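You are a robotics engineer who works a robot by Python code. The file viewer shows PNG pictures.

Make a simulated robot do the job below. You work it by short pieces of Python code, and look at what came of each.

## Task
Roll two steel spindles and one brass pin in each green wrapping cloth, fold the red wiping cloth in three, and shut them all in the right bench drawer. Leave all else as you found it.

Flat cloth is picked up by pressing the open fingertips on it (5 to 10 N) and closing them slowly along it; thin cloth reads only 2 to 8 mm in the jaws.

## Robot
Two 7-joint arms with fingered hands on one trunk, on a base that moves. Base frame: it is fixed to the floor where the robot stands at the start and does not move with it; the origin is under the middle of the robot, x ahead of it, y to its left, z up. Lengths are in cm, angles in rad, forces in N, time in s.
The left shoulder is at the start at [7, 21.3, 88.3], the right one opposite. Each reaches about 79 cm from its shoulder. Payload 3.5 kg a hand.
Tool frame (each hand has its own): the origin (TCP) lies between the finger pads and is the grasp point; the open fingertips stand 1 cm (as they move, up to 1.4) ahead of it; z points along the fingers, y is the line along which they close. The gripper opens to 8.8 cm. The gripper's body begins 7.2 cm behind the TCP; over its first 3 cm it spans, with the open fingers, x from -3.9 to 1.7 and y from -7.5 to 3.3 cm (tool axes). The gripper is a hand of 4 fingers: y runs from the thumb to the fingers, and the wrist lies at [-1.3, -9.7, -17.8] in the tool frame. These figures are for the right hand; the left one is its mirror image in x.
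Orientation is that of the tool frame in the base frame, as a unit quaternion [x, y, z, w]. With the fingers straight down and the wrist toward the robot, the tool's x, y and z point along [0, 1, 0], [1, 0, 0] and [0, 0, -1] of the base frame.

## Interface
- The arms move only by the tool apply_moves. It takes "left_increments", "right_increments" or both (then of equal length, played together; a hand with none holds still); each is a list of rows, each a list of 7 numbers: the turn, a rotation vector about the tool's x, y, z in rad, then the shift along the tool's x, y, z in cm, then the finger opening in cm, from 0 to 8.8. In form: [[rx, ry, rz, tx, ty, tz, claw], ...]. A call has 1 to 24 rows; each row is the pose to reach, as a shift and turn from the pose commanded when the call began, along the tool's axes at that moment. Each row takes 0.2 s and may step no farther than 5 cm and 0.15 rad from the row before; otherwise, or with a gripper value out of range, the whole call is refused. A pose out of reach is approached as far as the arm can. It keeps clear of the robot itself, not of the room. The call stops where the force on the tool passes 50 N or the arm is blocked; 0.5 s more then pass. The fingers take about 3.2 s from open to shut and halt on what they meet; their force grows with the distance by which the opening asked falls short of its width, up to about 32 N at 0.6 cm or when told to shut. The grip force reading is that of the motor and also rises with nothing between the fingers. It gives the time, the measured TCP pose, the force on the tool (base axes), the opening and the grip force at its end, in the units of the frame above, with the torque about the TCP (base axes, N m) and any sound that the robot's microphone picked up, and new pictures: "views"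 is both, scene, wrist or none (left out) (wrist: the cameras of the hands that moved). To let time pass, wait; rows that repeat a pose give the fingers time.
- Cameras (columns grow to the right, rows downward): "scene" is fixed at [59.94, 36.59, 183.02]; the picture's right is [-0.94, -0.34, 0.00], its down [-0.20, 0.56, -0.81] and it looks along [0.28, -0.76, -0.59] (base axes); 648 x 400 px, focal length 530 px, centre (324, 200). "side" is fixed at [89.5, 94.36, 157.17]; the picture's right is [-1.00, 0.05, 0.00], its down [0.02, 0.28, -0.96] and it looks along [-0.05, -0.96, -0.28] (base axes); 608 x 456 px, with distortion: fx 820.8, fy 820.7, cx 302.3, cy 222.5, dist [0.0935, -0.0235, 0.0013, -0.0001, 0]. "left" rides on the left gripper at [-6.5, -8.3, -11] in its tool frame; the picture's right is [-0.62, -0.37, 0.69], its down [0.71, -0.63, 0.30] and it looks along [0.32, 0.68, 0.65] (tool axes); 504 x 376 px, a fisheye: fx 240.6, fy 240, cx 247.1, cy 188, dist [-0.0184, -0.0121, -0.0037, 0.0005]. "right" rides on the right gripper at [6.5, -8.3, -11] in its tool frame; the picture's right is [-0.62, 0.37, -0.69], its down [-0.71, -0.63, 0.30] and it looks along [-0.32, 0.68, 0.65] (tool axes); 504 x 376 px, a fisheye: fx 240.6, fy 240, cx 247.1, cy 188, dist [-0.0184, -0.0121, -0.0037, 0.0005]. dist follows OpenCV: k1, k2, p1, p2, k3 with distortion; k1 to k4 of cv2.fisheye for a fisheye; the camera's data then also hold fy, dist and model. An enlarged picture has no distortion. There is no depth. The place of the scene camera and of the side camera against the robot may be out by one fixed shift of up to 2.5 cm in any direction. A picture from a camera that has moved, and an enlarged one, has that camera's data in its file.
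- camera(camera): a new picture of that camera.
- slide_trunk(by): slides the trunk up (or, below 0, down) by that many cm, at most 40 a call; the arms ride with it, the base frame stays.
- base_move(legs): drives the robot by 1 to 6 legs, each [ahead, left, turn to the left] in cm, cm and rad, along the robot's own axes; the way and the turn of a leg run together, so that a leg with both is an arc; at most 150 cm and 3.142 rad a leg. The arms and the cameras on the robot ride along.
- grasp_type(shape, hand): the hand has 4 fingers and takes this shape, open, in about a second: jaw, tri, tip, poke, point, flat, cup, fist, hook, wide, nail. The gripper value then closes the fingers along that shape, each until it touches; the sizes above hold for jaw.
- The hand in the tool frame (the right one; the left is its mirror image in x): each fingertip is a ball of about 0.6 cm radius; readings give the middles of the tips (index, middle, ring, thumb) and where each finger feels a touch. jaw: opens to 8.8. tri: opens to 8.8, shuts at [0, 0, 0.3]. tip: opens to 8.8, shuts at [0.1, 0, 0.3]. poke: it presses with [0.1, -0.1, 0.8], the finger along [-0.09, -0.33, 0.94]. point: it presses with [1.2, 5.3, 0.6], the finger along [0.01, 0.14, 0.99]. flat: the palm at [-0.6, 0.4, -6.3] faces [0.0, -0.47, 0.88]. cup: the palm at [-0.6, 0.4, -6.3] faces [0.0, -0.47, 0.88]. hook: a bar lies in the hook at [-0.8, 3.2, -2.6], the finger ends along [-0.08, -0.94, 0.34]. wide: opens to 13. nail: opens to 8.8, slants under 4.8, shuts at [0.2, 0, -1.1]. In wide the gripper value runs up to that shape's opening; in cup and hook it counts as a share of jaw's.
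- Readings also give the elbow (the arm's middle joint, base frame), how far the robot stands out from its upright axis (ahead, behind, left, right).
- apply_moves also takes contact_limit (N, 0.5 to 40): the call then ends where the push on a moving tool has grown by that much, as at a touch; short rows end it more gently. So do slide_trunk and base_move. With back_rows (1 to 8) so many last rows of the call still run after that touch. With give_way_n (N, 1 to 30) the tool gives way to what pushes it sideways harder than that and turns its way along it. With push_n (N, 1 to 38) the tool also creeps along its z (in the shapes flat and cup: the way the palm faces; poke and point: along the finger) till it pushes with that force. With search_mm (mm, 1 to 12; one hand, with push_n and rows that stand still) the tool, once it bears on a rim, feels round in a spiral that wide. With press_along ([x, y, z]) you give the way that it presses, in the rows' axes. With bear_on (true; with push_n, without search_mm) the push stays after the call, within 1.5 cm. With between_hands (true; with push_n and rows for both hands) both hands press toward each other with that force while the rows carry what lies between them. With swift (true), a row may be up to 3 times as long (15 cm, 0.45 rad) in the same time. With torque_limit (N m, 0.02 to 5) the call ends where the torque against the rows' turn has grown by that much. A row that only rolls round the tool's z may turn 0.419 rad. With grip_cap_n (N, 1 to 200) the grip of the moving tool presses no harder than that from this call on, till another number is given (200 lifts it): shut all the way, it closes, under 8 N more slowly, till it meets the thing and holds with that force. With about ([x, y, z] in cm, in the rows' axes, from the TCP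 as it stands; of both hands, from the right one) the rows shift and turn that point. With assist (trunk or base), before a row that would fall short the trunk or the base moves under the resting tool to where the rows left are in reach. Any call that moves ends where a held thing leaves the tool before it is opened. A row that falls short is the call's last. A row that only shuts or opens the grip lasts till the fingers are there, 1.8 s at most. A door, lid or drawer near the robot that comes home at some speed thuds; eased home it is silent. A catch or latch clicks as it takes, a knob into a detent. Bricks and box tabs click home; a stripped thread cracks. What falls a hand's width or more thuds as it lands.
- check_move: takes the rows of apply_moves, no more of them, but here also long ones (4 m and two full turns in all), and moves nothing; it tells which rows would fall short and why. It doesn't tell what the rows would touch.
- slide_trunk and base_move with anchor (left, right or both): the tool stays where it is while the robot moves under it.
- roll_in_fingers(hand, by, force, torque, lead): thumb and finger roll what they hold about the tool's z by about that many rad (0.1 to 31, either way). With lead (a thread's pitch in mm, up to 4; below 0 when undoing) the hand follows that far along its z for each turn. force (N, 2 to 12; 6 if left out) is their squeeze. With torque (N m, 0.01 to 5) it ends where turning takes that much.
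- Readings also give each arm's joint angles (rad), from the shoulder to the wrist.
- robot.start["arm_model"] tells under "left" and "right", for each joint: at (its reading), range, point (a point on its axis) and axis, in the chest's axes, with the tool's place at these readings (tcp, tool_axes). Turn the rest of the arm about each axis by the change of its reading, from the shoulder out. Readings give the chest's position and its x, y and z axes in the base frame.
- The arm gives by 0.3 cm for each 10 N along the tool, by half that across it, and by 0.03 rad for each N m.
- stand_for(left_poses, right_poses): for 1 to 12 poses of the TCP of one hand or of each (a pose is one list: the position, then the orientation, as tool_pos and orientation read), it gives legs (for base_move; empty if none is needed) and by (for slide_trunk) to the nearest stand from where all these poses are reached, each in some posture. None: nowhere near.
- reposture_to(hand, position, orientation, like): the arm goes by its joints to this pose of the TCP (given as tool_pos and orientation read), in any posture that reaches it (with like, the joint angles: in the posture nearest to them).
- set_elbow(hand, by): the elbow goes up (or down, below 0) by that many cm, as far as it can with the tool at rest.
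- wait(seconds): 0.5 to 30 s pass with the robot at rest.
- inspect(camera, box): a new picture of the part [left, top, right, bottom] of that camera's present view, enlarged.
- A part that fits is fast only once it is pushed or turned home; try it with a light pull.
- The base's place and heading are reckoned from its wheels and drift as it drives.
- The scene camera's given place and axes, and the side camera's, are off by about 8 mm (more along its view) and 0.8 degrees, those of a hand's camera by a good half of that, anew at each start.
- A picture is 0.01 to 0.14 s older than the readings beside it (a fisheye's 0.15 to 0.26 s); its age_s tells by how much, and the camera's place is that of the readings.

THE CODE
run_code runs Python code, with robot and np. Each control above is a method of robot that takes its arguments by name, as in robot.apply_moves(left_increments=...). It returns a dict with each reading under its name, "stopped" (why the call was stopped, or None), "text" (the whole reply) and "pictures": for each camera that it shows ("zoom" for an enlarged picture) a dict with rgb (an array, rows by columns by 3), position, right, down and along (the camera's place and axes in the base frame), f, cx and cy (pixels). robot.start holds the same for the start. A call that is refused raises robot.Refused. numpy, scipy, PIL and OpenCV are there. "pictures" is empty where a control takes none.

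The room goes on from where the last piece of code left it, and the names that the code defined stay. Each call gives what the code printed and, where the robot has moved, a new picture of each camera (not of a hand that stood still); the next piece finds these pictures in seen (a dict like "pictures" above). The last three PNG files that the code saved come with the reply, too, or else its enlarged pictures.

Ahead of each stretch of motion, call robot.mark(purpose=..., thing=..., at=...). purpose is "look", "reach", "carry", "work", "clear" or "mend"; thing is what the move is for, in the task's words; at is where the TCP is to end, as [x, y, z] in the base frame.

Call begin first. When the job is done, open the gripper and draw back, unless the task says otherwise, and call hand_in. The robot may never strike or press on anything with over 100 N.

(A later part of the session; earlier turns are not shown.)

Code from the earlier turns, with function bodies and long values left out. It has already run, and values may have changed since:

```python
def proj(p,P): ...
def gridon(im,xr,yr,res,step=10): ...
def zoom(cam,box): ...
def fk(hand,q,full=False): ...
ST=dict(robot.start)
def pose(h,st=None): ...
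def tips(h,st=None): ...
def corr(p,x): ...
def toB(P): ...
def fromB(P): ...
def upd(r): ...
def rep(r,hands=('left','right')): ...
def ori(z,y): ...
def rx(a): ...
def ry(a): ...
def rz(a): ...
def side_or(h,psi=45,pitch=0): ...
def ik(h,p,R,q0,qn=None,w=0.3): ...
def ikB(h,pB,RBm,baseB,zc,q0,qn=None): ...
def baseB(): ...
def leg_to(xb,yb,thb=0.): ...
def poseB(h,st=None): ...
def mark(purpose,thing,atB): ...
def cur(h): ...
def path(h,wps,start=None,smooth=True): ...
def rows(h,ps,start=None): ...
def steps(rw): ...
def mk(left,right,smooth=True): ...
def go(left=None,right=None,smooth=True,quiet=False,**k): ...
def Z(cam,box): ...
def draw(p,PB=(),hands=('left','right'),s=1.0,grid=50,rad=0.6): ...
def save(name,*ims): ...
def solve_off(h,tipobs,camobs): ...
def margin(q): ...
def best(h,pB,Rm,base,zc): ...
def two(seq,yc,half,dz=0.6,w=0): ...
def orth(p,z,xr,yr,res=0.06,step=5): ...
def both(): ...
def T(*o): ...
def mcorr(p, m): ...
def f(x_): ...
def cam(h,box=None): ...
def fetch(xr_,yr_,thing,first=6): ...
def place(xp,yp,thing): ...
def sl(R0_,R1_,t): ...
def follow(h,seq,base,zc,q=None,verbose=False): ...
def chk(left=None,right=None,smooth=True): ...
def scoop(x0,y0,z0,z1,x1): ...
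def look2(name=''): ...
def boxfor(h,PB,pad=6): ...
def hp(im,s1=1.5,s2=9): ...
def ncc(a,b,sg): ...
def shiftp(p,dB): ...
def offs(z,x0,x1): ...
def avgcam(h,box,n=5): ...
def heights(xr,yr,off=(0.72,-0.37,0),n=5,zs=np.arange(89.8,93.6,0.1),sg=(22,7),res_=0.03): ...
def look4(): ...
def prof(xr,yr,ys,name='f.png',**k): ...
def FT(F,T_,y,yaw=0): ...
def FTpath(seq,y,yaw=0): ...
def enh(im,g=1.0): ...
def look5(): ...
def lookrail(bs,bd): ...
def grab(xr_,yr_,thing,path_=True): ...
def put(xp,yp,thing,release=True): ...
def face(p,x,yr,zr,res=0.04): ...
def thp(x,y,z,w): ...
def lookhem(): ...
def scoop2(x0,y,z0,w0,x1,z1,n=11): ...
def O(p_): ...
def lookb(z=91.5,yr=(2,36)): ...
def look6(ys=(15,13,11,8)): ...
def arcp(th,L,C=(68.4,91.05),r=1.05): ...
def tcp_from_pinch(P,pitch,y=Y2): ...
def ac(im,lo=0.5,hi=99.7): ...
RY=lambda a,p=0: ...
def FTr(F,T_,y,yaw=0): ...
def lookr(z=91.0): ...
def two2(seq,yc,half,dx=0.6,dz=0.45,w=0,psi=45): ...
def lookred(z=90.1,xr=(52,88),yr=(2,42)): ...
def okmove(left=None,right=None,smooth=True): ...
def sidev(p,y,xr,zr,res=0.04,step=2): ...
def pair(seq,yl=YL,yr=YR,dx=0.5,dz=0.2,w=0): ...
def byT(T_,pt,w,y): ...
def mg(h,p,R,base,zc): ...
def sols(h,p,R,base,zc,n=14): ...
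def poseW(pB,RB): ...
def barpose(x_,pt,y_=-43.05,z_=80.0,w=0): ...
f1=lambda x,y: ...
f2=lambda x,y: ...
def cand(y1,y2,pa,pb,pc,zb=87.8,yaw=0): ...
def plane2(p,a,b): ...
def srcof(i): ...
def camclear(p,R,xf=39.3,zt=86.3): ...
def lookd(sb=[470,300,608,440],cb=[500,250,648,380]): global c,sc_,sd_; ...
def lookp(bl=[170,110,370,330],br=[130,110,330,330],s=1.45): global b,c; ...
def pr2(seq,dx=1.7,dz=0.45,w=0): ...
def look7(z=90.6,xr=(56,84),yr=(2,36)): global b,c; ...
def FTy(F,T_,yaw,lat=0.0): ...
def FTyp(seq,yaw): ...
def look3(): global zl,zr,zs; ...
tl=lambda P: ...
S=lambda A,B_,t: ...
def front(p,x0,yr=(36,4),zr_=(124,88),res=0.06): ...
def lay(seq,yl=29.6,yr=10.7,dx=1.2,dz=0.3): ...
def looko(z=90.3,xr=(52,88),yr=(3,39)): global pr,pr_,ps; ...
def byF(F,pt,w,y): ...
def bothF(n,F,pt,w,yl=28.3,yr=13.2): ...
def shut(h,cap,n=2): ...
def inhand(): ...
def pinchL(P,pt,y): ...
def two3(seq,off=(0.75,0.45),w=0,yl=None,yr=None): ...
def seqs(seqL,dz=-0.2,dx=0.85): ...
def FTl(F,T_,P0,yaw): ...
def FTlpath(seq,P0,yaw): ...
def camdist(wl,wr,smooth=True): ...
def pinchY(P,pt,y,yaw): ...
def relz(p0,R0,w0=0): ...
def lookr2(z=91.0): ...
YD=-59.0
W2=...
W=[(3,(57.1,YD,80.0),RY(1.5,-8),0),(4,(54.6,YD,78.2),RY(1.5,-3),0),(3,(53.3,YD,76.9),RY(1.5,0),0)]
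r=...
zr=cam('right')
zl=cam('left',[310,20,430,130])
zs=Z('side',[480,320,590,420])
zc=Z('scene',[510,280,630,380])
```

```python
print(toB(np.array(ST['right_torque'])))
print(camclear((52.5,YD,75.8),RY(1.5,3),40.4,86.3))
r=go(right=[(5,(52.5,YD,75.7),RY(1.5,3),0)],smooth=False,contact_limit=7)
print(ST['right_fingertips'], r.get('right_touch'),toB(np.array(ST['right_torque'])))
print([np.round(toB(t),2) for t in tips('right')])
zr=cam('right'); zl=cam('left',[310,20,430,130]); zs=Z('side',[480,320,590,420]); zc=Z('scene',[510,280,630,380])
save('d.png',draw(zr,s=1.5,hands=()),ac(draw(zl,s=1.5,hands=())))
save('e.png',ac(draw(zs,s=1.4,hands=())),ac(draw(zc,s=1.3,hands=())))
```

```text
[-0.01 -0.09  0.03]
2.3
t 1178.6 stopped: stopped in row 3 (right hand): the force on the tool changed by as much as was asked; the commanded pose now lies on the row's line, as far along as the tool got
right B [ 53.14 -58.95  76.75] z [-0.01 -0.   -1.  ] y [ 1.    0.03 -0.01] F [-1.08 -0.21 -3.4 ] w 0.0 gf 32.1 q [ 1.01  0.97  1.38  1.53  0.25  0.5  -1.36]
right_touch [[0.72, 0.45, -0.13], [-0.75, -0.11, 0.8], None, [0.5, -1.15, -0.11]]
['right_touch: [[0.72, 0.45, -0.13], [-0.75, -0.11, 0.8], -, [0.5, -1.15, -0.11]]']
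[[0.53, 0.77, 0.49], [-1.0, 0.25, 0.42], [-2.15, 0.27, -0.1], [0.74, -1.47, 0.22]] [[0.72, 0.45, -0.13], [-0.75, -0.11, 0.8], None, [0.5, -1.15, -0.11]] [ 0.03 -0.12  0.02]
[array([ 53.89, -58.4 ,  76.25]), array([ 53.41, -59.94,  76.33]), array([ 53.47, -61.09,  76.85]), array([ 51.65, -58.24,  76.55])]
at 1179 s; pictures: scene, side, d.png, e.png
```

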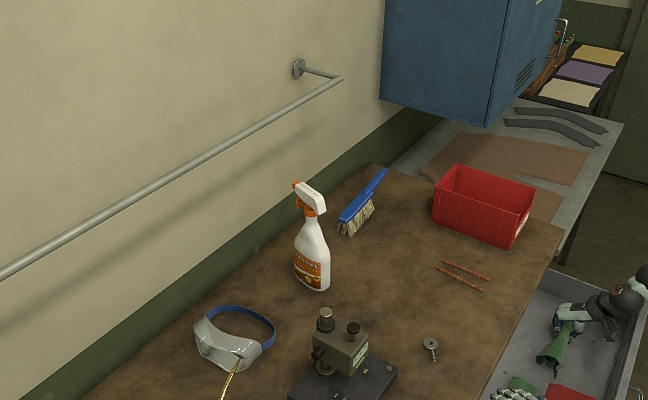

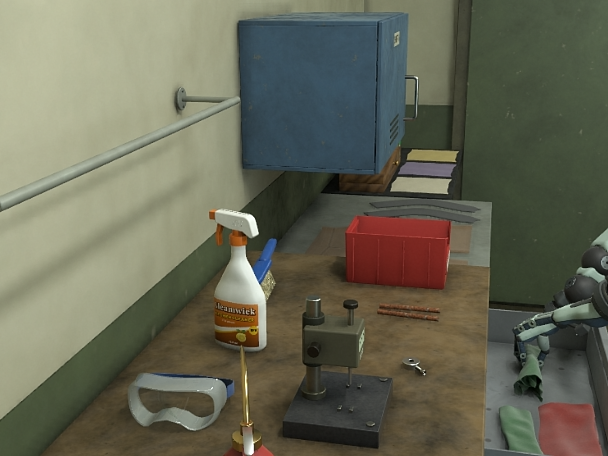

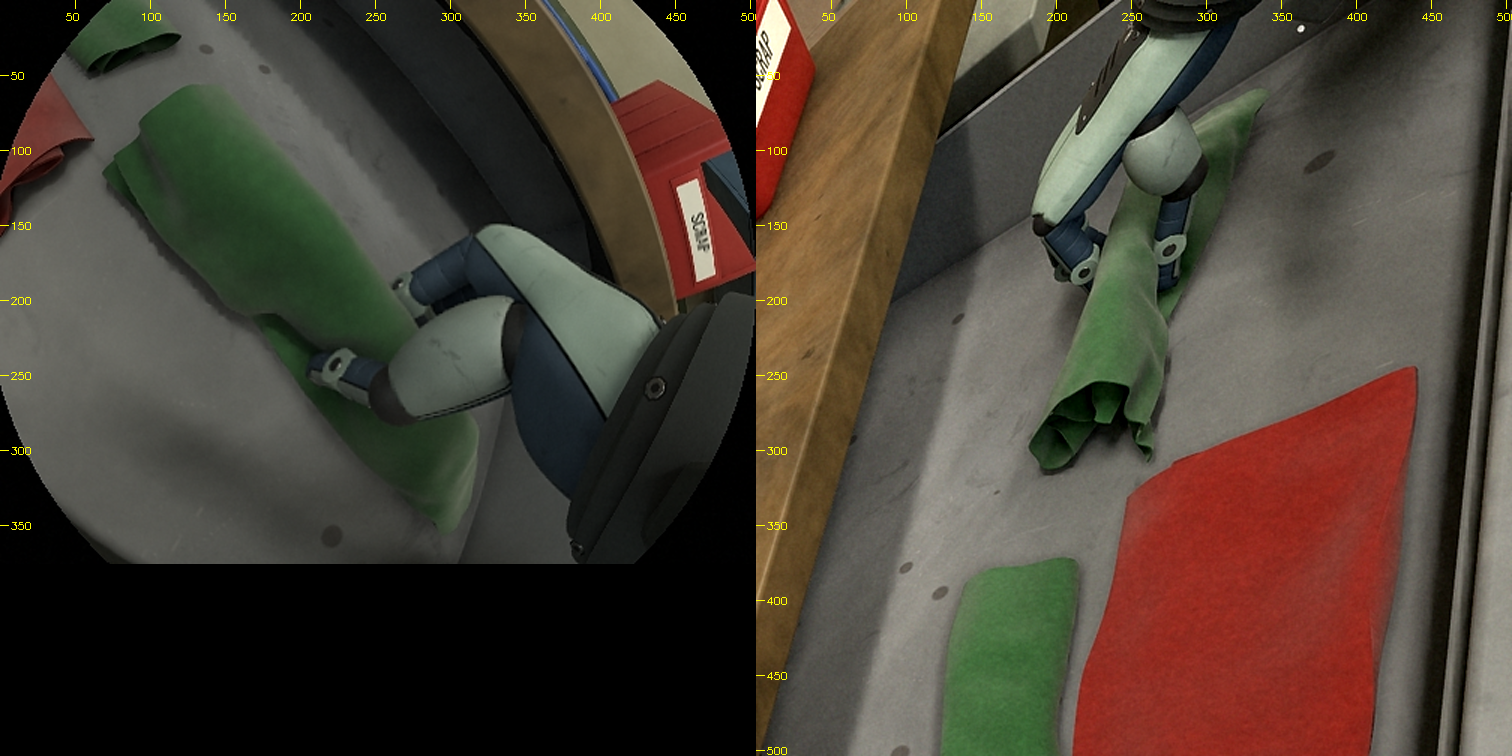

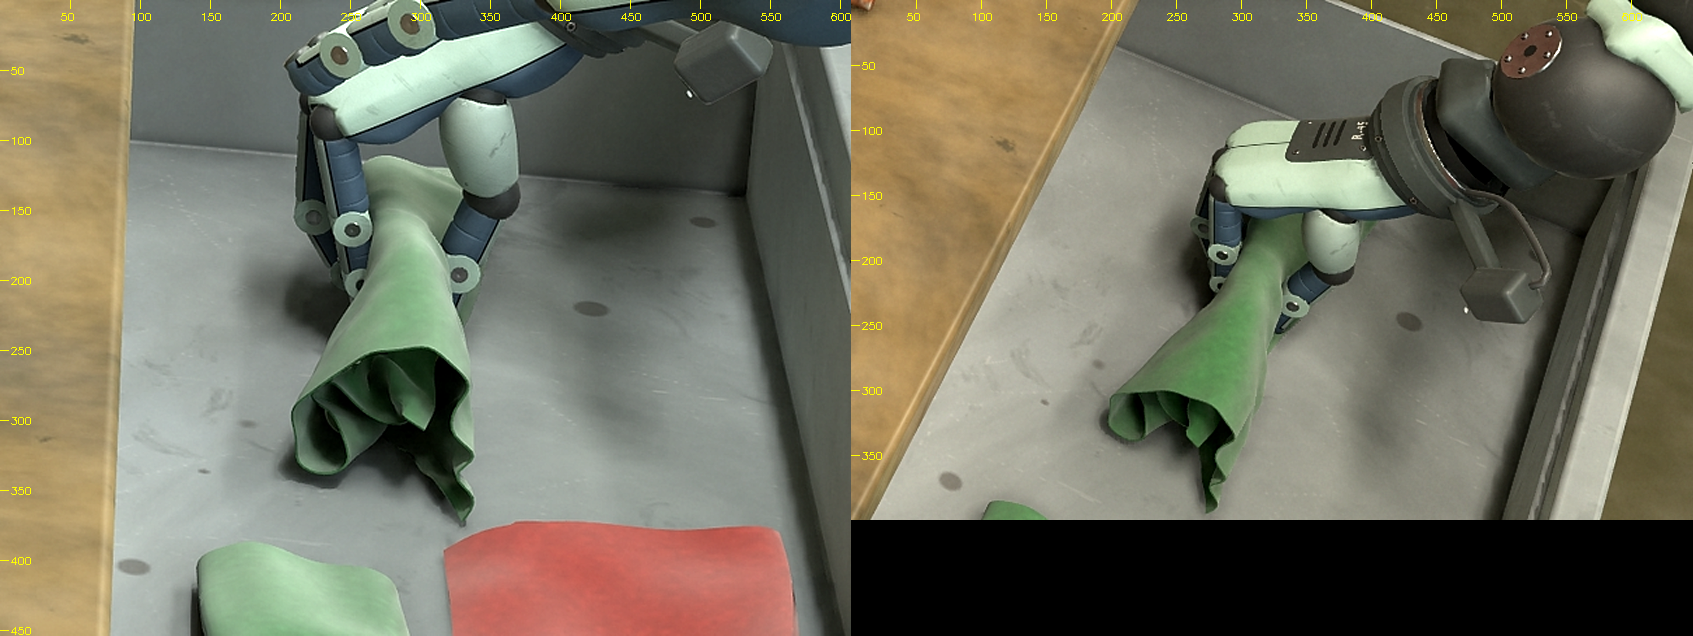

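```python
print('tail corner',T((zs,333,375),(zc,278,392)))
print('inner tip',T((zs,307,305),(zc,272,343)))
print('top left end',T((zs,290,249),(zc,258,303)),T((zs,290,249),(zl,222,255)))
print('lobe bottom',T((zs,238,338),(zc,220,341)))
print('index joint',T((zs,252,164),(zc,285,196)))
z1=cam('right',[230,230,340,376]); z2=cam('right',[50,40,200,200]); z3=cam('left',[360,30,410,80])
save('d.png',ac(draw(z1,s=1.4,hands=())),ac(draw(z2,s=1.4,hands=())))
save('e.png',ac(draw(z3,s=1.5,hands=())))
```

```text
tail corner (array([ 49.05, -48.01,  73.95]), [0.01, 0.01])
inner tip (array([ 50.39, -48.61,  77.04]), [0.04, 0.04])
top left end (array([ 51.62, -48.26,  79.99]), [0.23, 0.23]) (array([ 51.55, -47.01,  80.69]), [0.16, 0.16])
lobe bottom (array([ 53.2 , -48.94,  74.8 ]), [0.15, 0.15])
index joint (array([ 52.96, -58.33,  79.37]), [0.04, 0.04])
at 1179 s; pictures: d.png, e.png
```

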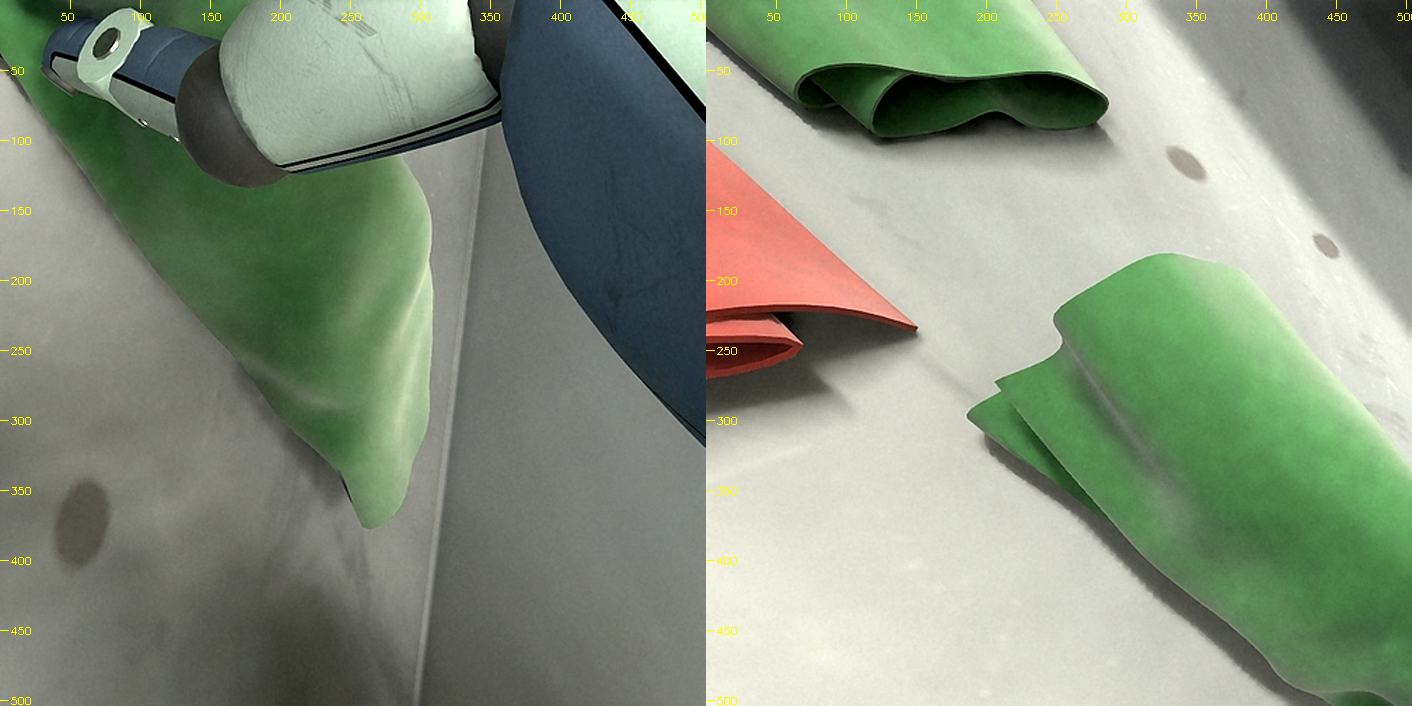

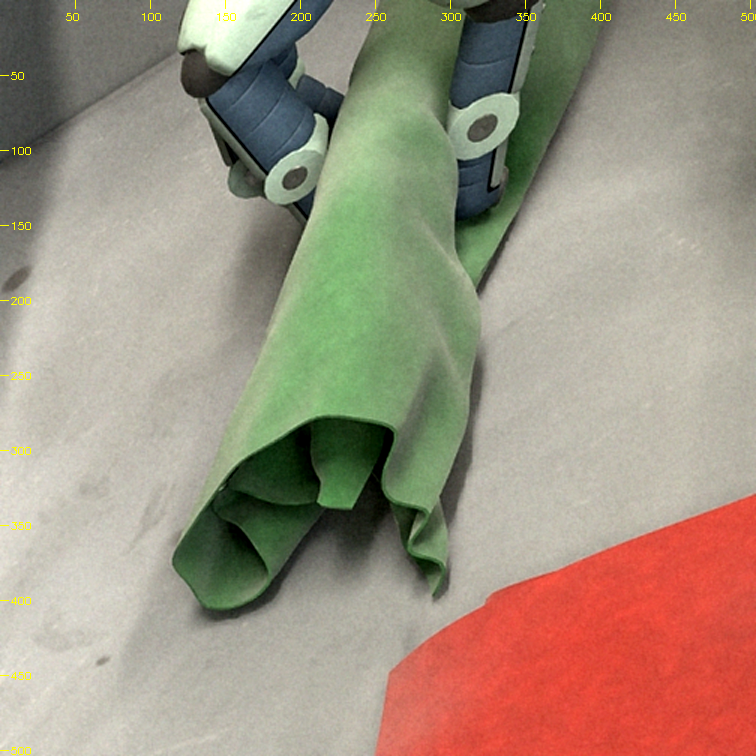

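```python
p0,R0,_=cur('right')
ws=[1.2,1.5,1.8,2.1,2.4,2.7,3.0,3.4,3.8,4.3,4.8,5.3,5.8,6.2]
W=[(1,(p0[0]-0.04*k,YD,min(77.1,p0[2]+0.08*k)),RY(1.5,1),w) for k,w in enumerate(ws,1)]
mark('clear','green wrapping cloth roll (second)',(52.5,YD,82))
r=go(right=W,smooth=False)
print([np.round(toB(t),2) for t in tips('right')])
zr=cam('right'); zl=cam('left',[310,20,430,130]); zs=Z('side',[480,320,590,420]); zc=Z('scene',[510,280,630,380])
save('d.png',draw(zr,s=1.5,hands=()),ac(draw(zl,s=1.5,hands=())))
save('e.png',ac(draw(zs,s=1.4,hands=())),ac(draw(zc,s=1.3,hands=())))
```

```text
t 1183.4 stopped: None
right B [ 52.63 -58.98  77.02] z [-0.03  0.   -1.  ] y [ 1.    0.02 -0.03] F [-0.86 -0.98 -0.7 ] w 6.22 gf 0.0 q [ 1.02  0.98  1.38  1.55  0.27  0.51 -1.34]
[array([ 56.2 , -58.39,  76.58]), array([ 56.27, -59.91,  76.57]), array([ 56.36, -61.17,  76.85]), array([ 48.89, -59.15,  76.8 ])]
at 1183 s; pictures: scene, right, side, d.png, e.png
```

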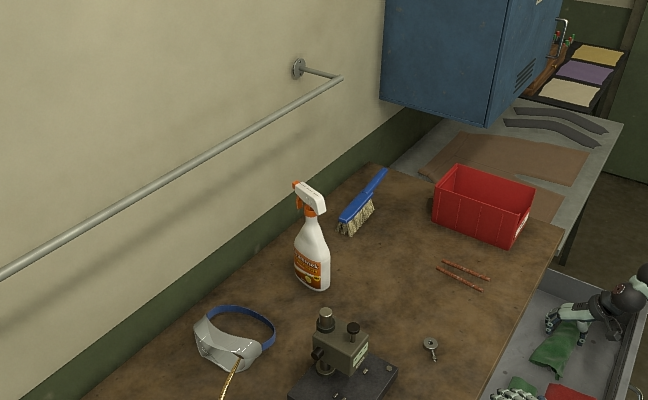

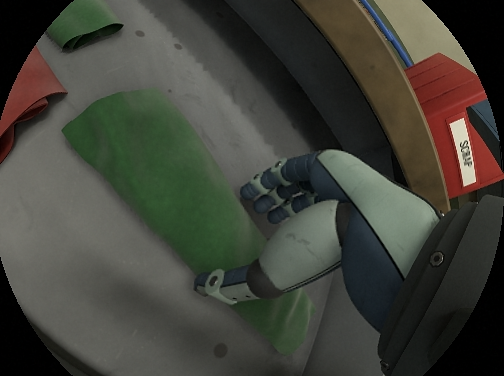

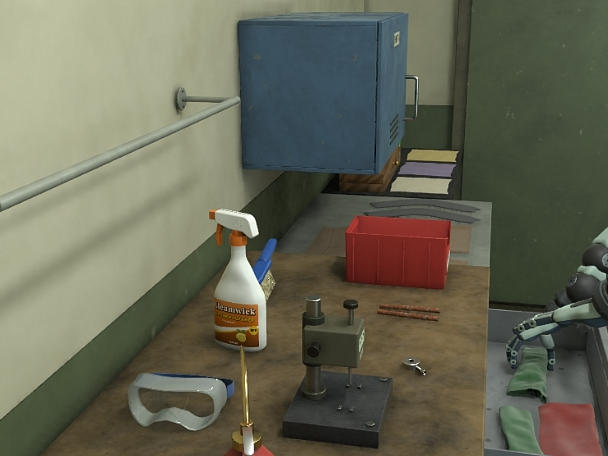

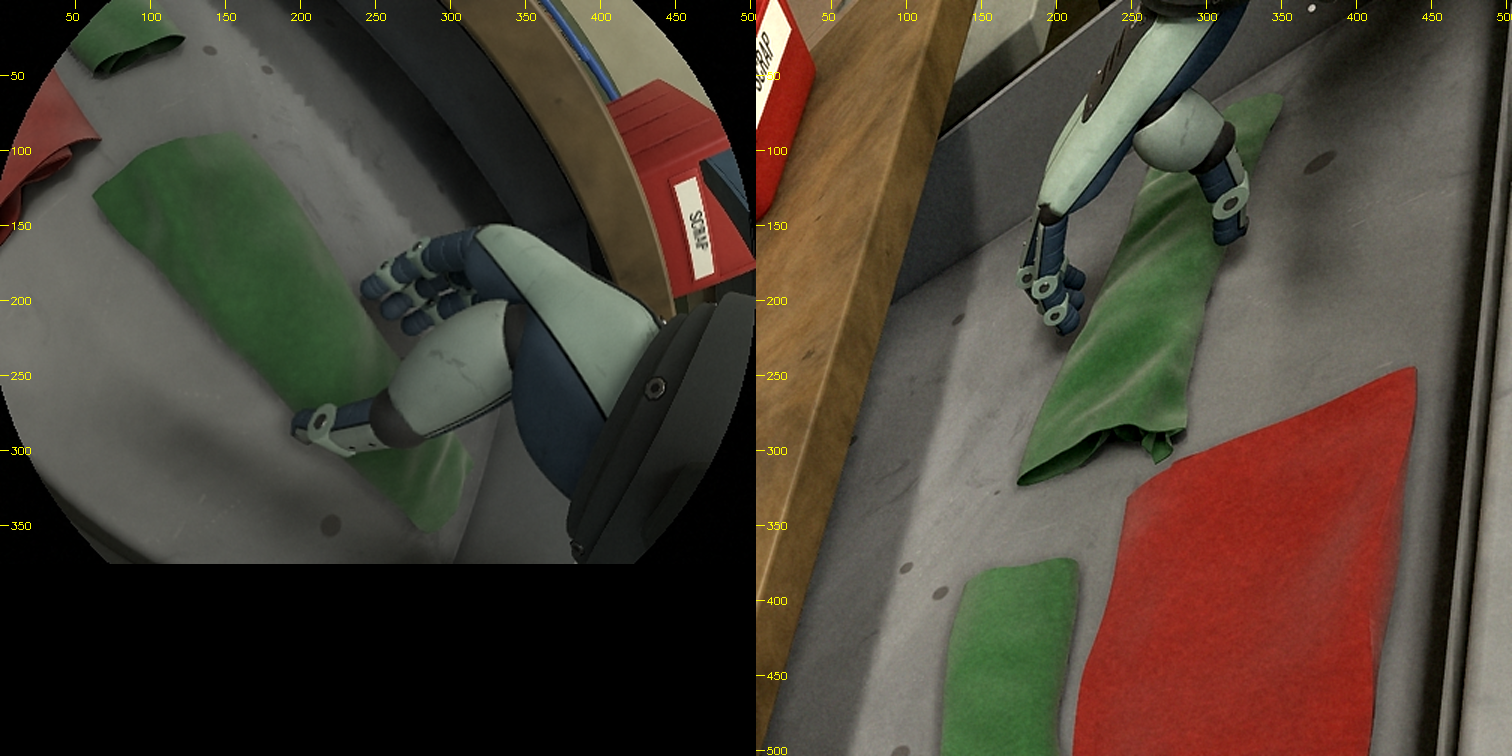

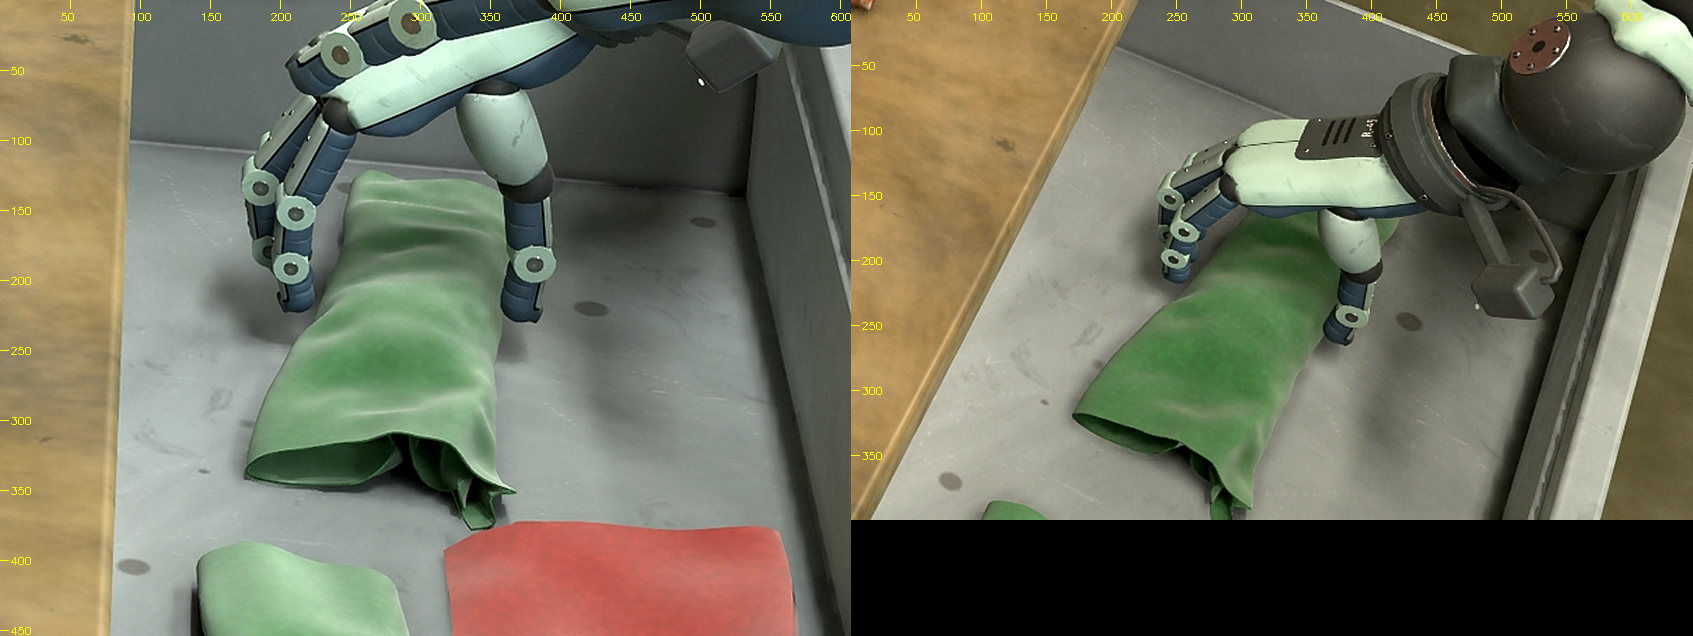

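```python
W=[(4,(52.6,YD,82.5),RY(1.5,0),6.2),(6,(50.5,-55.5,92.5),RY(1,4),4.5)]
mark('clear','green wrapping cloth roll (second)',W[-1][1])
if okmove(None,W):
    r=go(right=W)
    zr=cam('right'); zl=cam('left',[310,20,430,130]); zs=Z('side',[480,320,590,420]); zc=Z('scene',[510,280,630,380])
    save('d.png',draw(zr,s=1.5,hands=()),ac(draw(zl,s=1.5,hands=())))
    save('e.png',ac(draw(zs,s=1.4,hands=())),ac(draw(zc,s=1.3,hands=())))
    save('f.png',ac(orth(zr,76,(38,64),(-78,-36),0.04,2)))
```

```text
t 1185.9 stopped: None
right B [ 50.47 -55.54  92.5 ] z [-0.07 -0.01 -1.  ] y [ 1.    0.02 -0.07] F [-0.92 -0.79 -0.4 ] w 4.49 gf 0.0 q [ 1.36  1.11  1.53  2.    0.96  0.6  -0.89]
at 1186 s; pictures: scene, right, side, d.png, e.png, f.png
```

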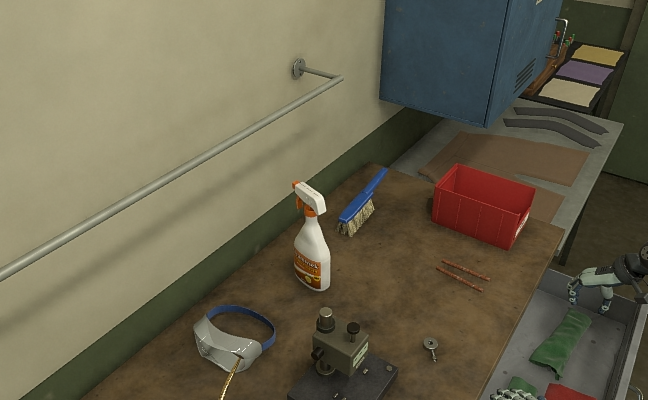

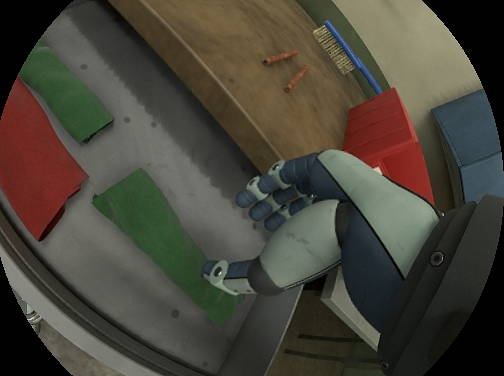

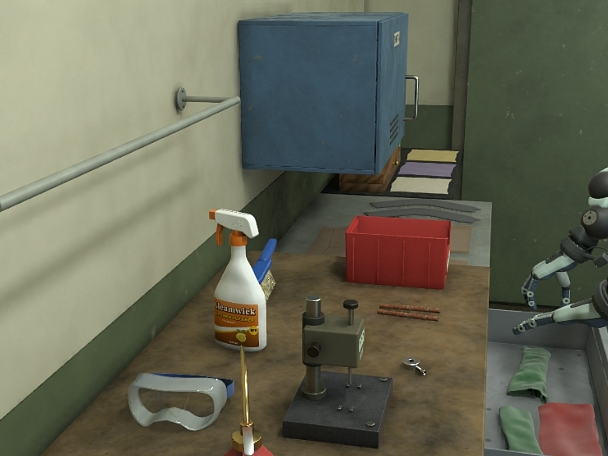

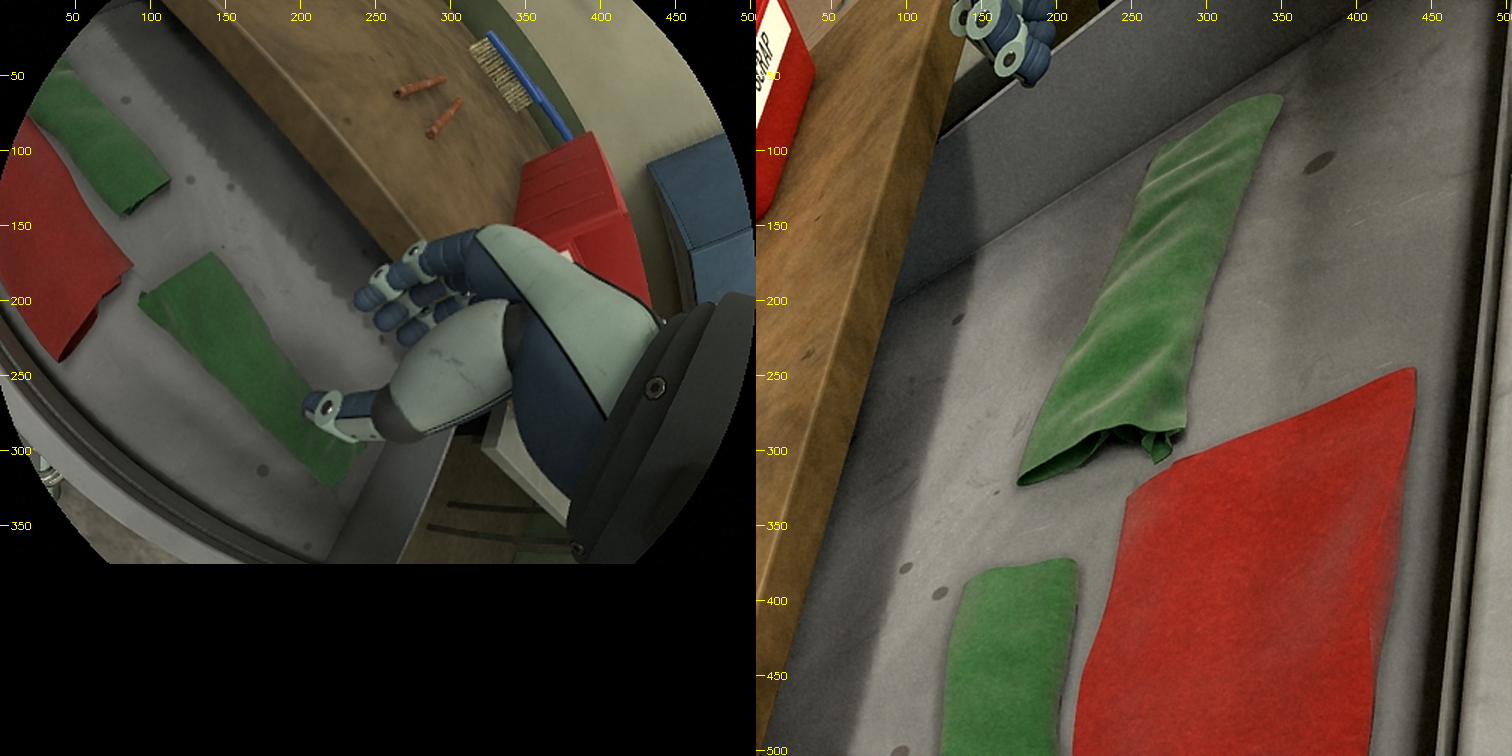

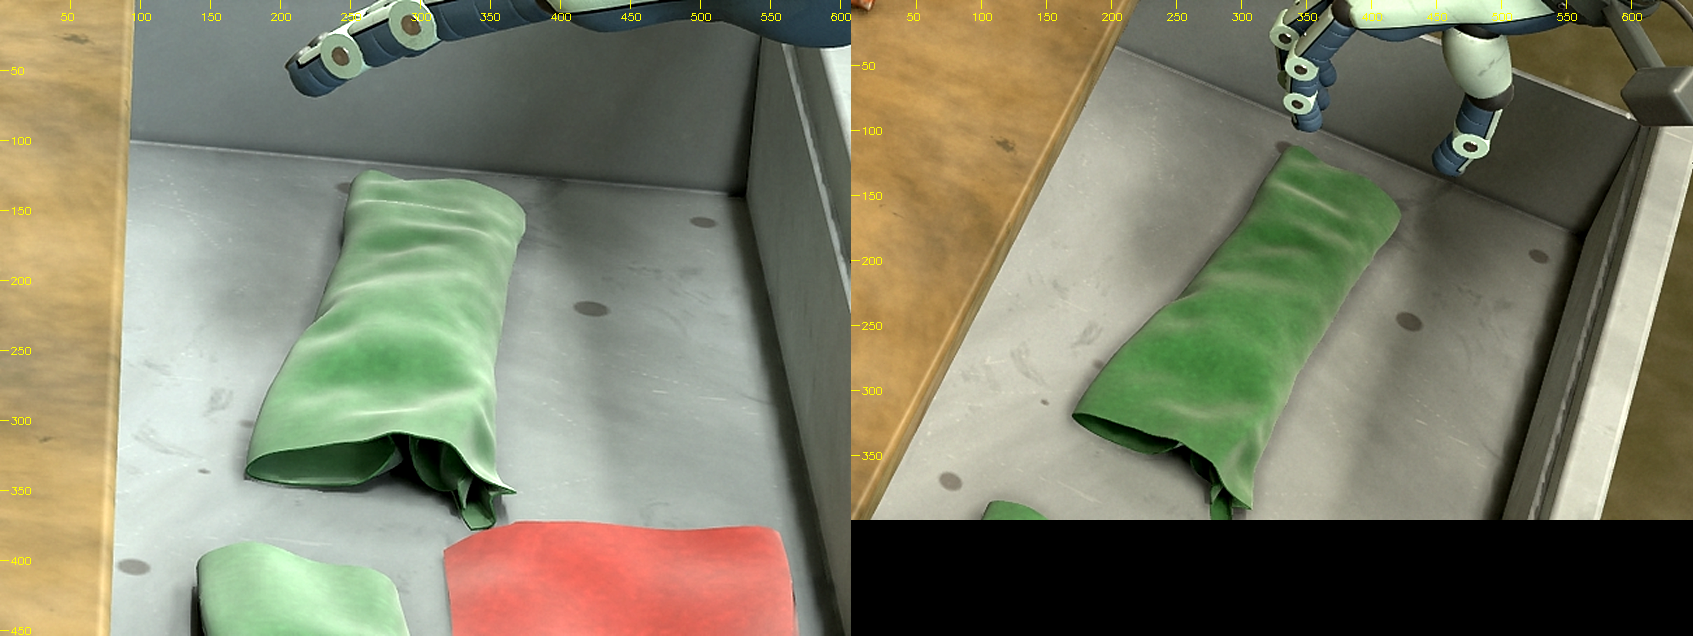

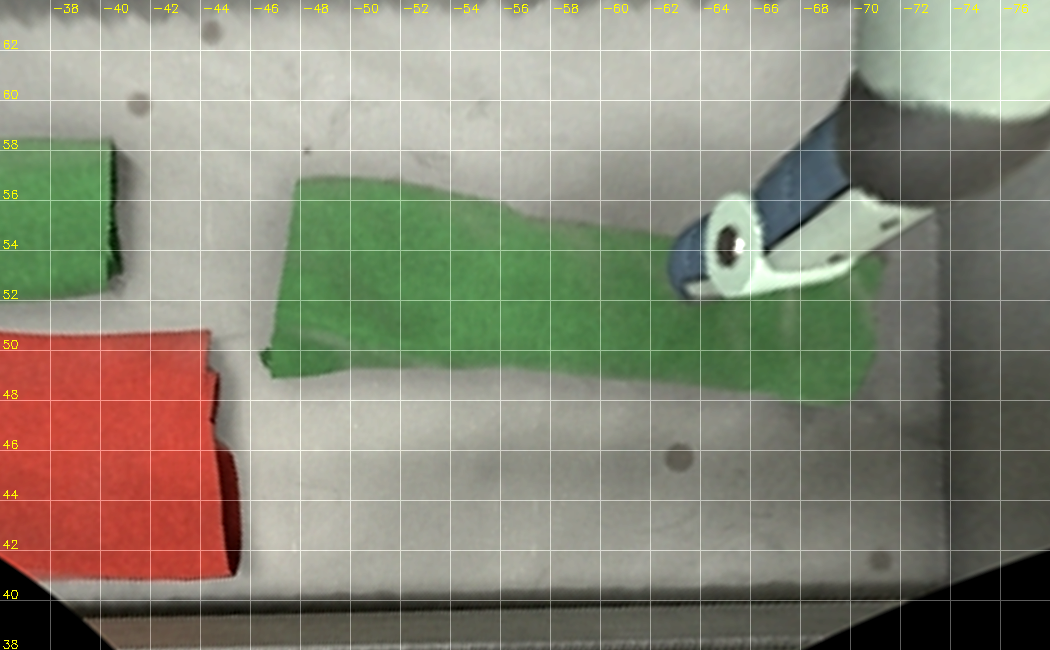

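```python
a=Z('side',[503,376,553,406]); b=Z('scene',[525,345,570,385]); c=cam('left',[335,68,380,100]); d=cam('right',[72,112,122,152]); e=cam('left',[350,185,405,220]); f=cam('right',[25,165,100,250])
save('d.png',ac(draw(a,s=1.3,hands=())),ac(draw(b,s=1.3,hands=())))
save('e.png',ac(draw(c,s=1.5,hands=())),ac(draw(d,s=1.5,hands=())))
save('f.png',ac(draw(e,s=1.5,hands=())),ac(draw(f,s=1.5,hands=())))
```

```text
at 1186 s; pictures: d.png, e.png, f.png
```

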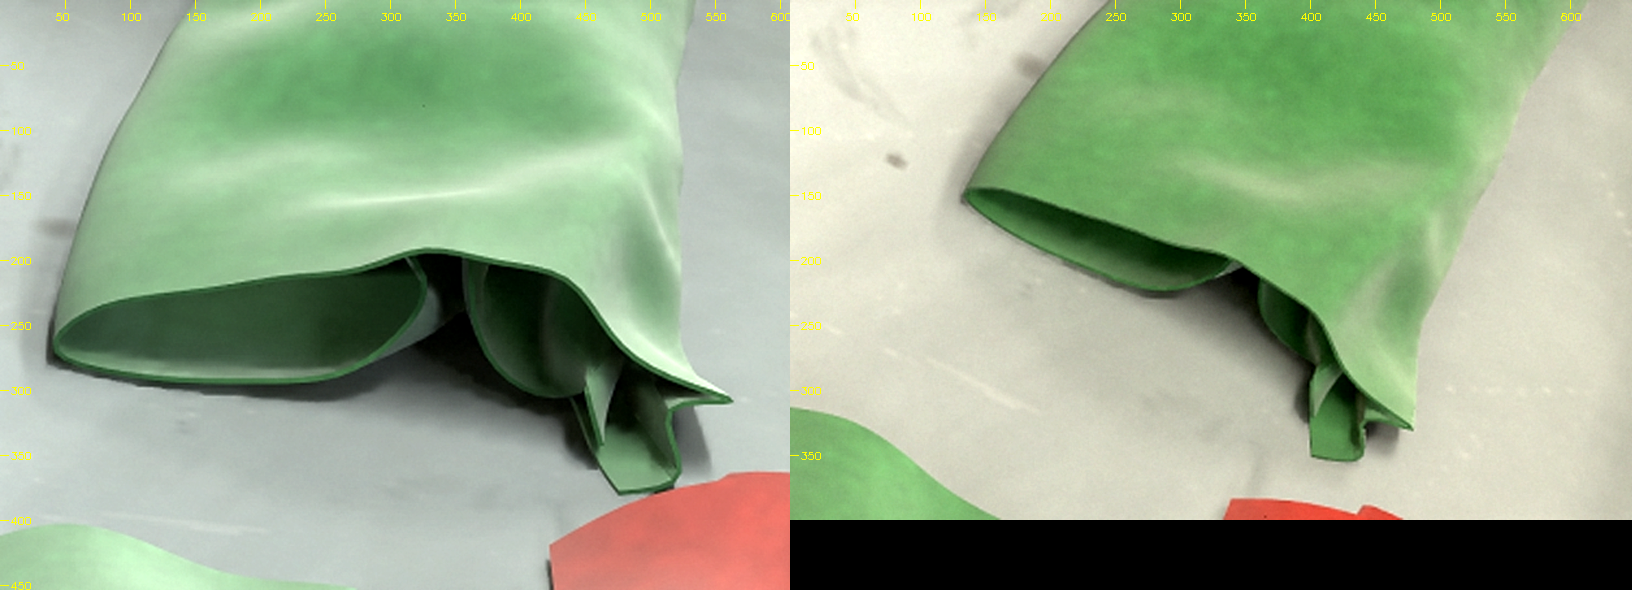

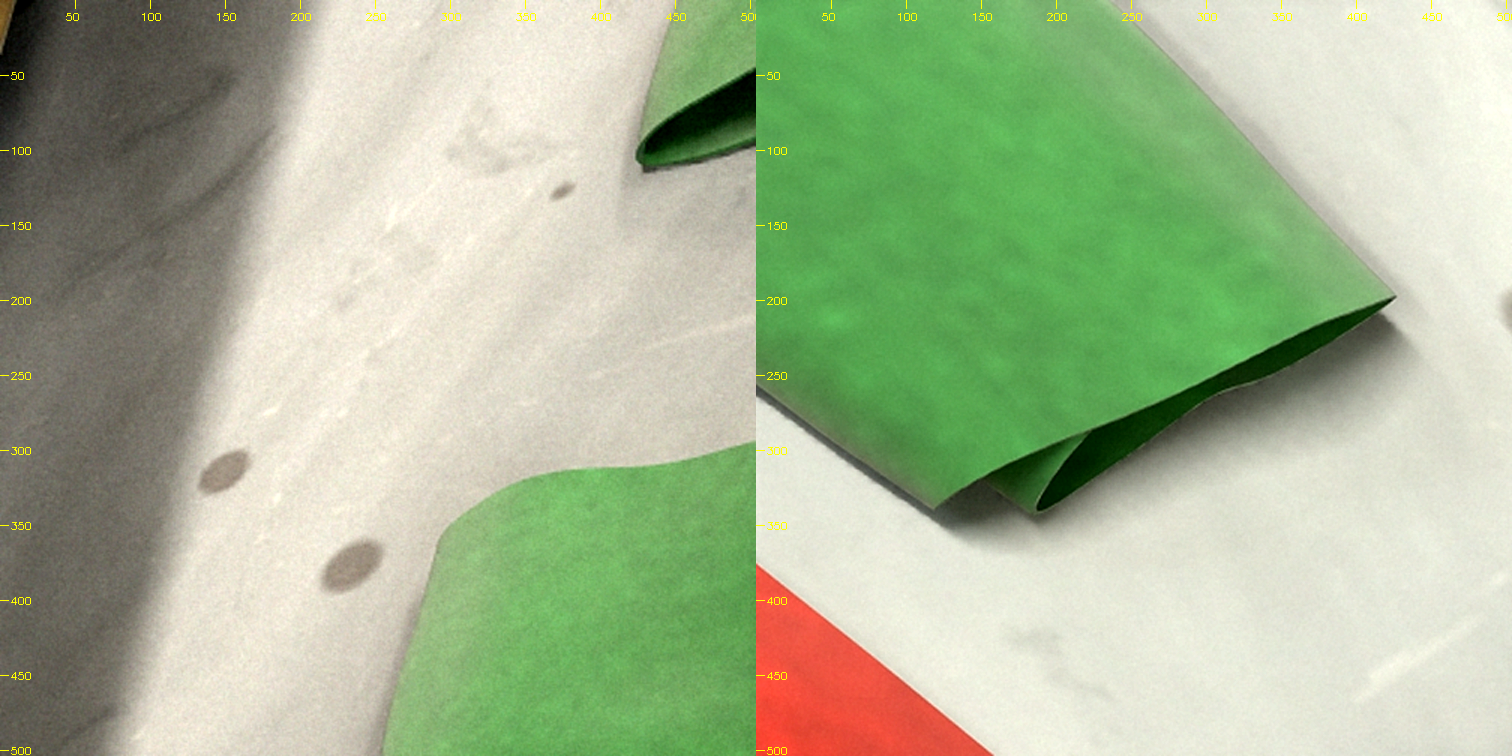

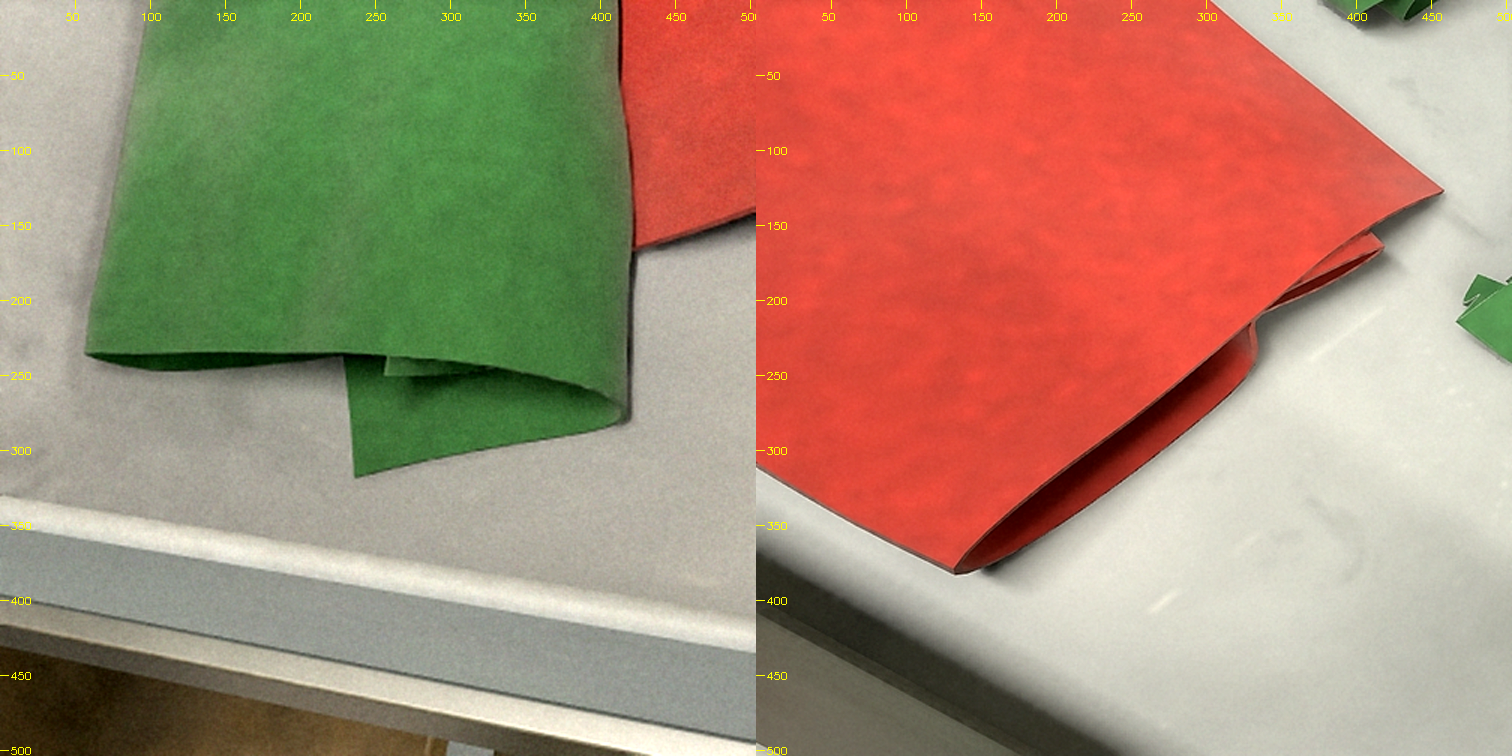

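```python
pg,Rg,_=barpose(33.2,-19,-43.9,79.7)
W=[(3,(44.0,-50.5,90.0),O(3),2.6),(4,(34.5,-48.0,87.8),O(3),2.6),(2,(32.6,-46.0,85.0),O(-6),2.6),(2,pg-3.2*Rg[:,2]+[-0.2,0,0.2],O(-14),2.6)]
full=W+[(2,pg,Rg,2.6),(2,)+barpose(38.5,-28,-43.75,79.7),(2,)+barpose(44.0,-38,-43.45,79.9),(2,)+barpose(50.0,-50,-43.35,79.9),(2,)+barpose(56,-60,-43.2,79.9),(2,)+barpose(63.4,-63,-43.05,80)]
chk(None,full)
mark('reach','right bench drawer',pg)
if okmove(None,W):
    r=go(None,W)
    zr=cam('right'); zl=cam('left',[410,40,480,130])
    save('d.png',draw(zr,s=1.6,hands=()),ac(draw(zl,s=1.3,hands=())))
    save('e.png',ac(orth(zr,79.8,(26,44),(-56,-32),0.03,1)))
    print(toB(zr['position']),[np.round(toB(t),2) for t in tips('right')])
```

```text
{'right_increments': (23, (3.89, 0.105))} ['right hand would fall short: row 8, 9, 10, 11, 12, 13, 14, 15, 16, 17, 18, 19, 20, 21, 22, 23 (row 8: joint 4, 5 at its end (1 is at the shoulder); short by 1.5 cm and 0.052 rad; another posture of the arm reaches the last pose; with assist the robot looks for a place from which the rows are in reach)']
['right hand would fall short: row 8, 9, 10, 11 (row 8: joint 4, 5 at its end (1 is at the shoulder); short by 1.5 cm and 0.052 rad; another posture of the arm reaches the last pose; with assist the robot looks for a place from which the rows are in reach)']
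at 1186 s; pictures: scene, side
```

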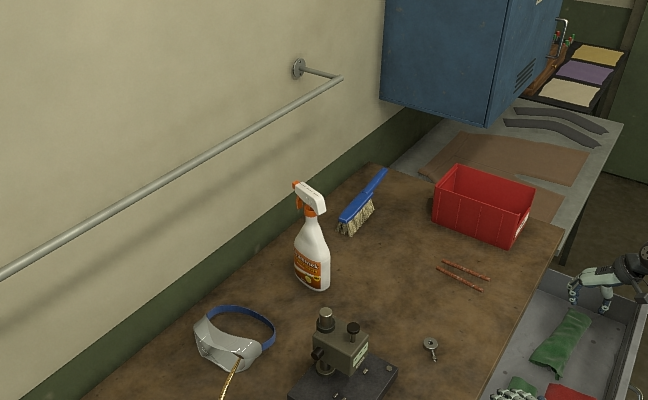

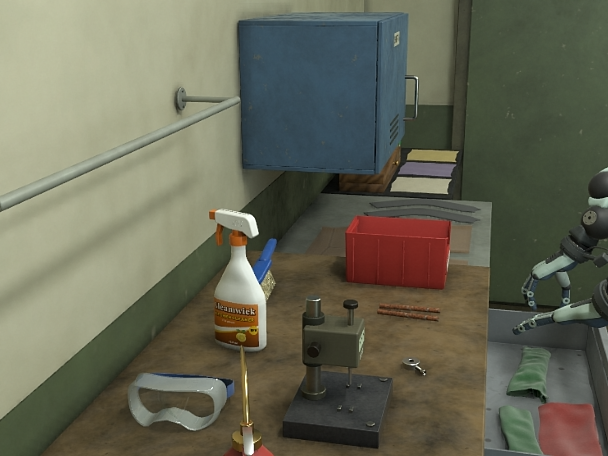

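```python
bb=baseB(); q=np.array(ST['right_joint angles']); print(q)
for n,p,R,w in full:
    s_,qq,e=best('right',p,R,bb,125.15); print(np.round(p,1),round(margin(qq),2),round(e,2),qq.round(2))
```

```text
[ 1.36  1.11  1.53  2.    0.96  0.6  -0.89]
[ 44.  -50.5  90. ] 0.28 0.0 [ 2.02  0.59  0.38  2.24  0.41  0.75 -0.34]
[ 34.5 -48.   87.8] 0.05 0.0 [1.81 0.42 0.44 2.46 0.69 1.13 0.1 ]
[ 32.6 -46.   85. ] 0.1 0.0 [ 1.54  0.44  0.42  2.41  0.3   1.53 -0.3 ]
[ 32.3 -43.9  81.9] 0.25 0.0 [ 1.35  0.27  0.41  2.26  0.27  1.74 -0.22]
[ 33.5 -43.9  78.7] 0.23 0.0 [ 1.26  0.15  0.32  2.09  0.24  1.78 -0.12]
[ 39.  -43.8  78.8] 0.22 0.0 [ 1.28  0.09  0.28  1.95  0.2   1.78 -0.09]
[ 44.6 -43.4  79.1] 0.21 0.0 [ 1.27  0.03  0.24  1.76  0.16  1.79 -0.07]
[ 50.8 -43.4  79.2] 0.21 0.0 [ 1.2  -0.03  0.17  1.48  0.11  1.79 -0.06]
[ 56.9 -43.2  79.4] 0.29 0.0 [ 1.09 -0.07  0.11  1.11  0.04  1.71 -0.09]
[ 64.3 -43.   79.5] 0.32 0.0 [ 0.93 -0.08  0.08  0.59 -0.04  1.4  -0.15]
at 1186 s; pictures: none, as the robot has not moved
```

```python
for Pt,Rt in (((42,-51,90.5),O(3)),((36,-50,89.0),O(4))):
    Pt=np.array(Pt,float)
    q1,e,J=ikB('right',Pt,Rt,bb,125.15,[1.8,0.55,0.6,2.3,0.5,0.9,-0.3]); print(q1.round(2),e,margin(q1))
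    for t in np.linspace(0,1,7):
        P,Rq,J=fk('right',q+(q1-q)*t,True); print('  ',np.round(P+[bb[0],bb[1],125.15],1),np.round(Rq[:,2],2),np.round(np.array(J[3])+[bb[0],bb[1],125.15],0) if np.ndim(J[3])==1 else '')
```

```text
[ 1.98  0.75  0.49  2.31  0.53  0.81 -0.4 ] 8.717134901235955e-05 0.20198990737190936
   [ 50.1 -55.4  92.8] [-0.06 -0.01 -1.  ] [ 25. -75. 122.]
   [ 49.2 -52.3  92.1] [-0.05  0.01 -1.  ] [ 27. -74. 123.]
   [ 47.9 -50.   91.5] [-0.05  0.03 -1.  ] [ 28. -73. 124.]
   [ 46.4 -48.7  91. ] [-0.05  0.03 -1.  ] [ 29. -72. 126.]
   [ 44.9 -48.5  90.6] [-0.05  0.03 -1.  ] [ 30. -71. 128.]
   [ 43.4 -49.3  90.4] [-0.05  0.02 -1.  ] [ 31. -70. 130.]
   [ 42.  -51.   90.5] [-0.05 -0.   -1.  ] [ 31. -69. 132.]
[ 1.88  0.71  0.46  2.45  0.54  1.02 -0.31] 6.904019352699737e-05 0.06237443154242106
   [ 50.1 -55.4  92.8] [-0.06 -0.01 -1.  ] [ 25. -75. 122.]
   [ 48.4 -51.8  91.6] [-0.05  0.01 -1.  ] [ 27. -74. 122.]
   [ 46.2 -49.2  90.6] [-0.05  0.02 -1.  ] [ 28. -73. 123.]
   [ 43.7 -47.8  89.7] [-0.05  0.02 -1.  ] [ 30. -72. 125.]
   [ 41.  -47.4  89.1] [-0.06  0.02 -1.  ] [ 31. -71. 126.]
   [ 38.4 -48.2  88.8] [-0.06  0.02 -1.  ] [ 32. -70. 128.]
   [ 36. -50.  89.] [-0.07 -0.   -1.  ] [ 32. -68. 130.]
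at 1186 s; pictures: none, as the robot has not moved
```

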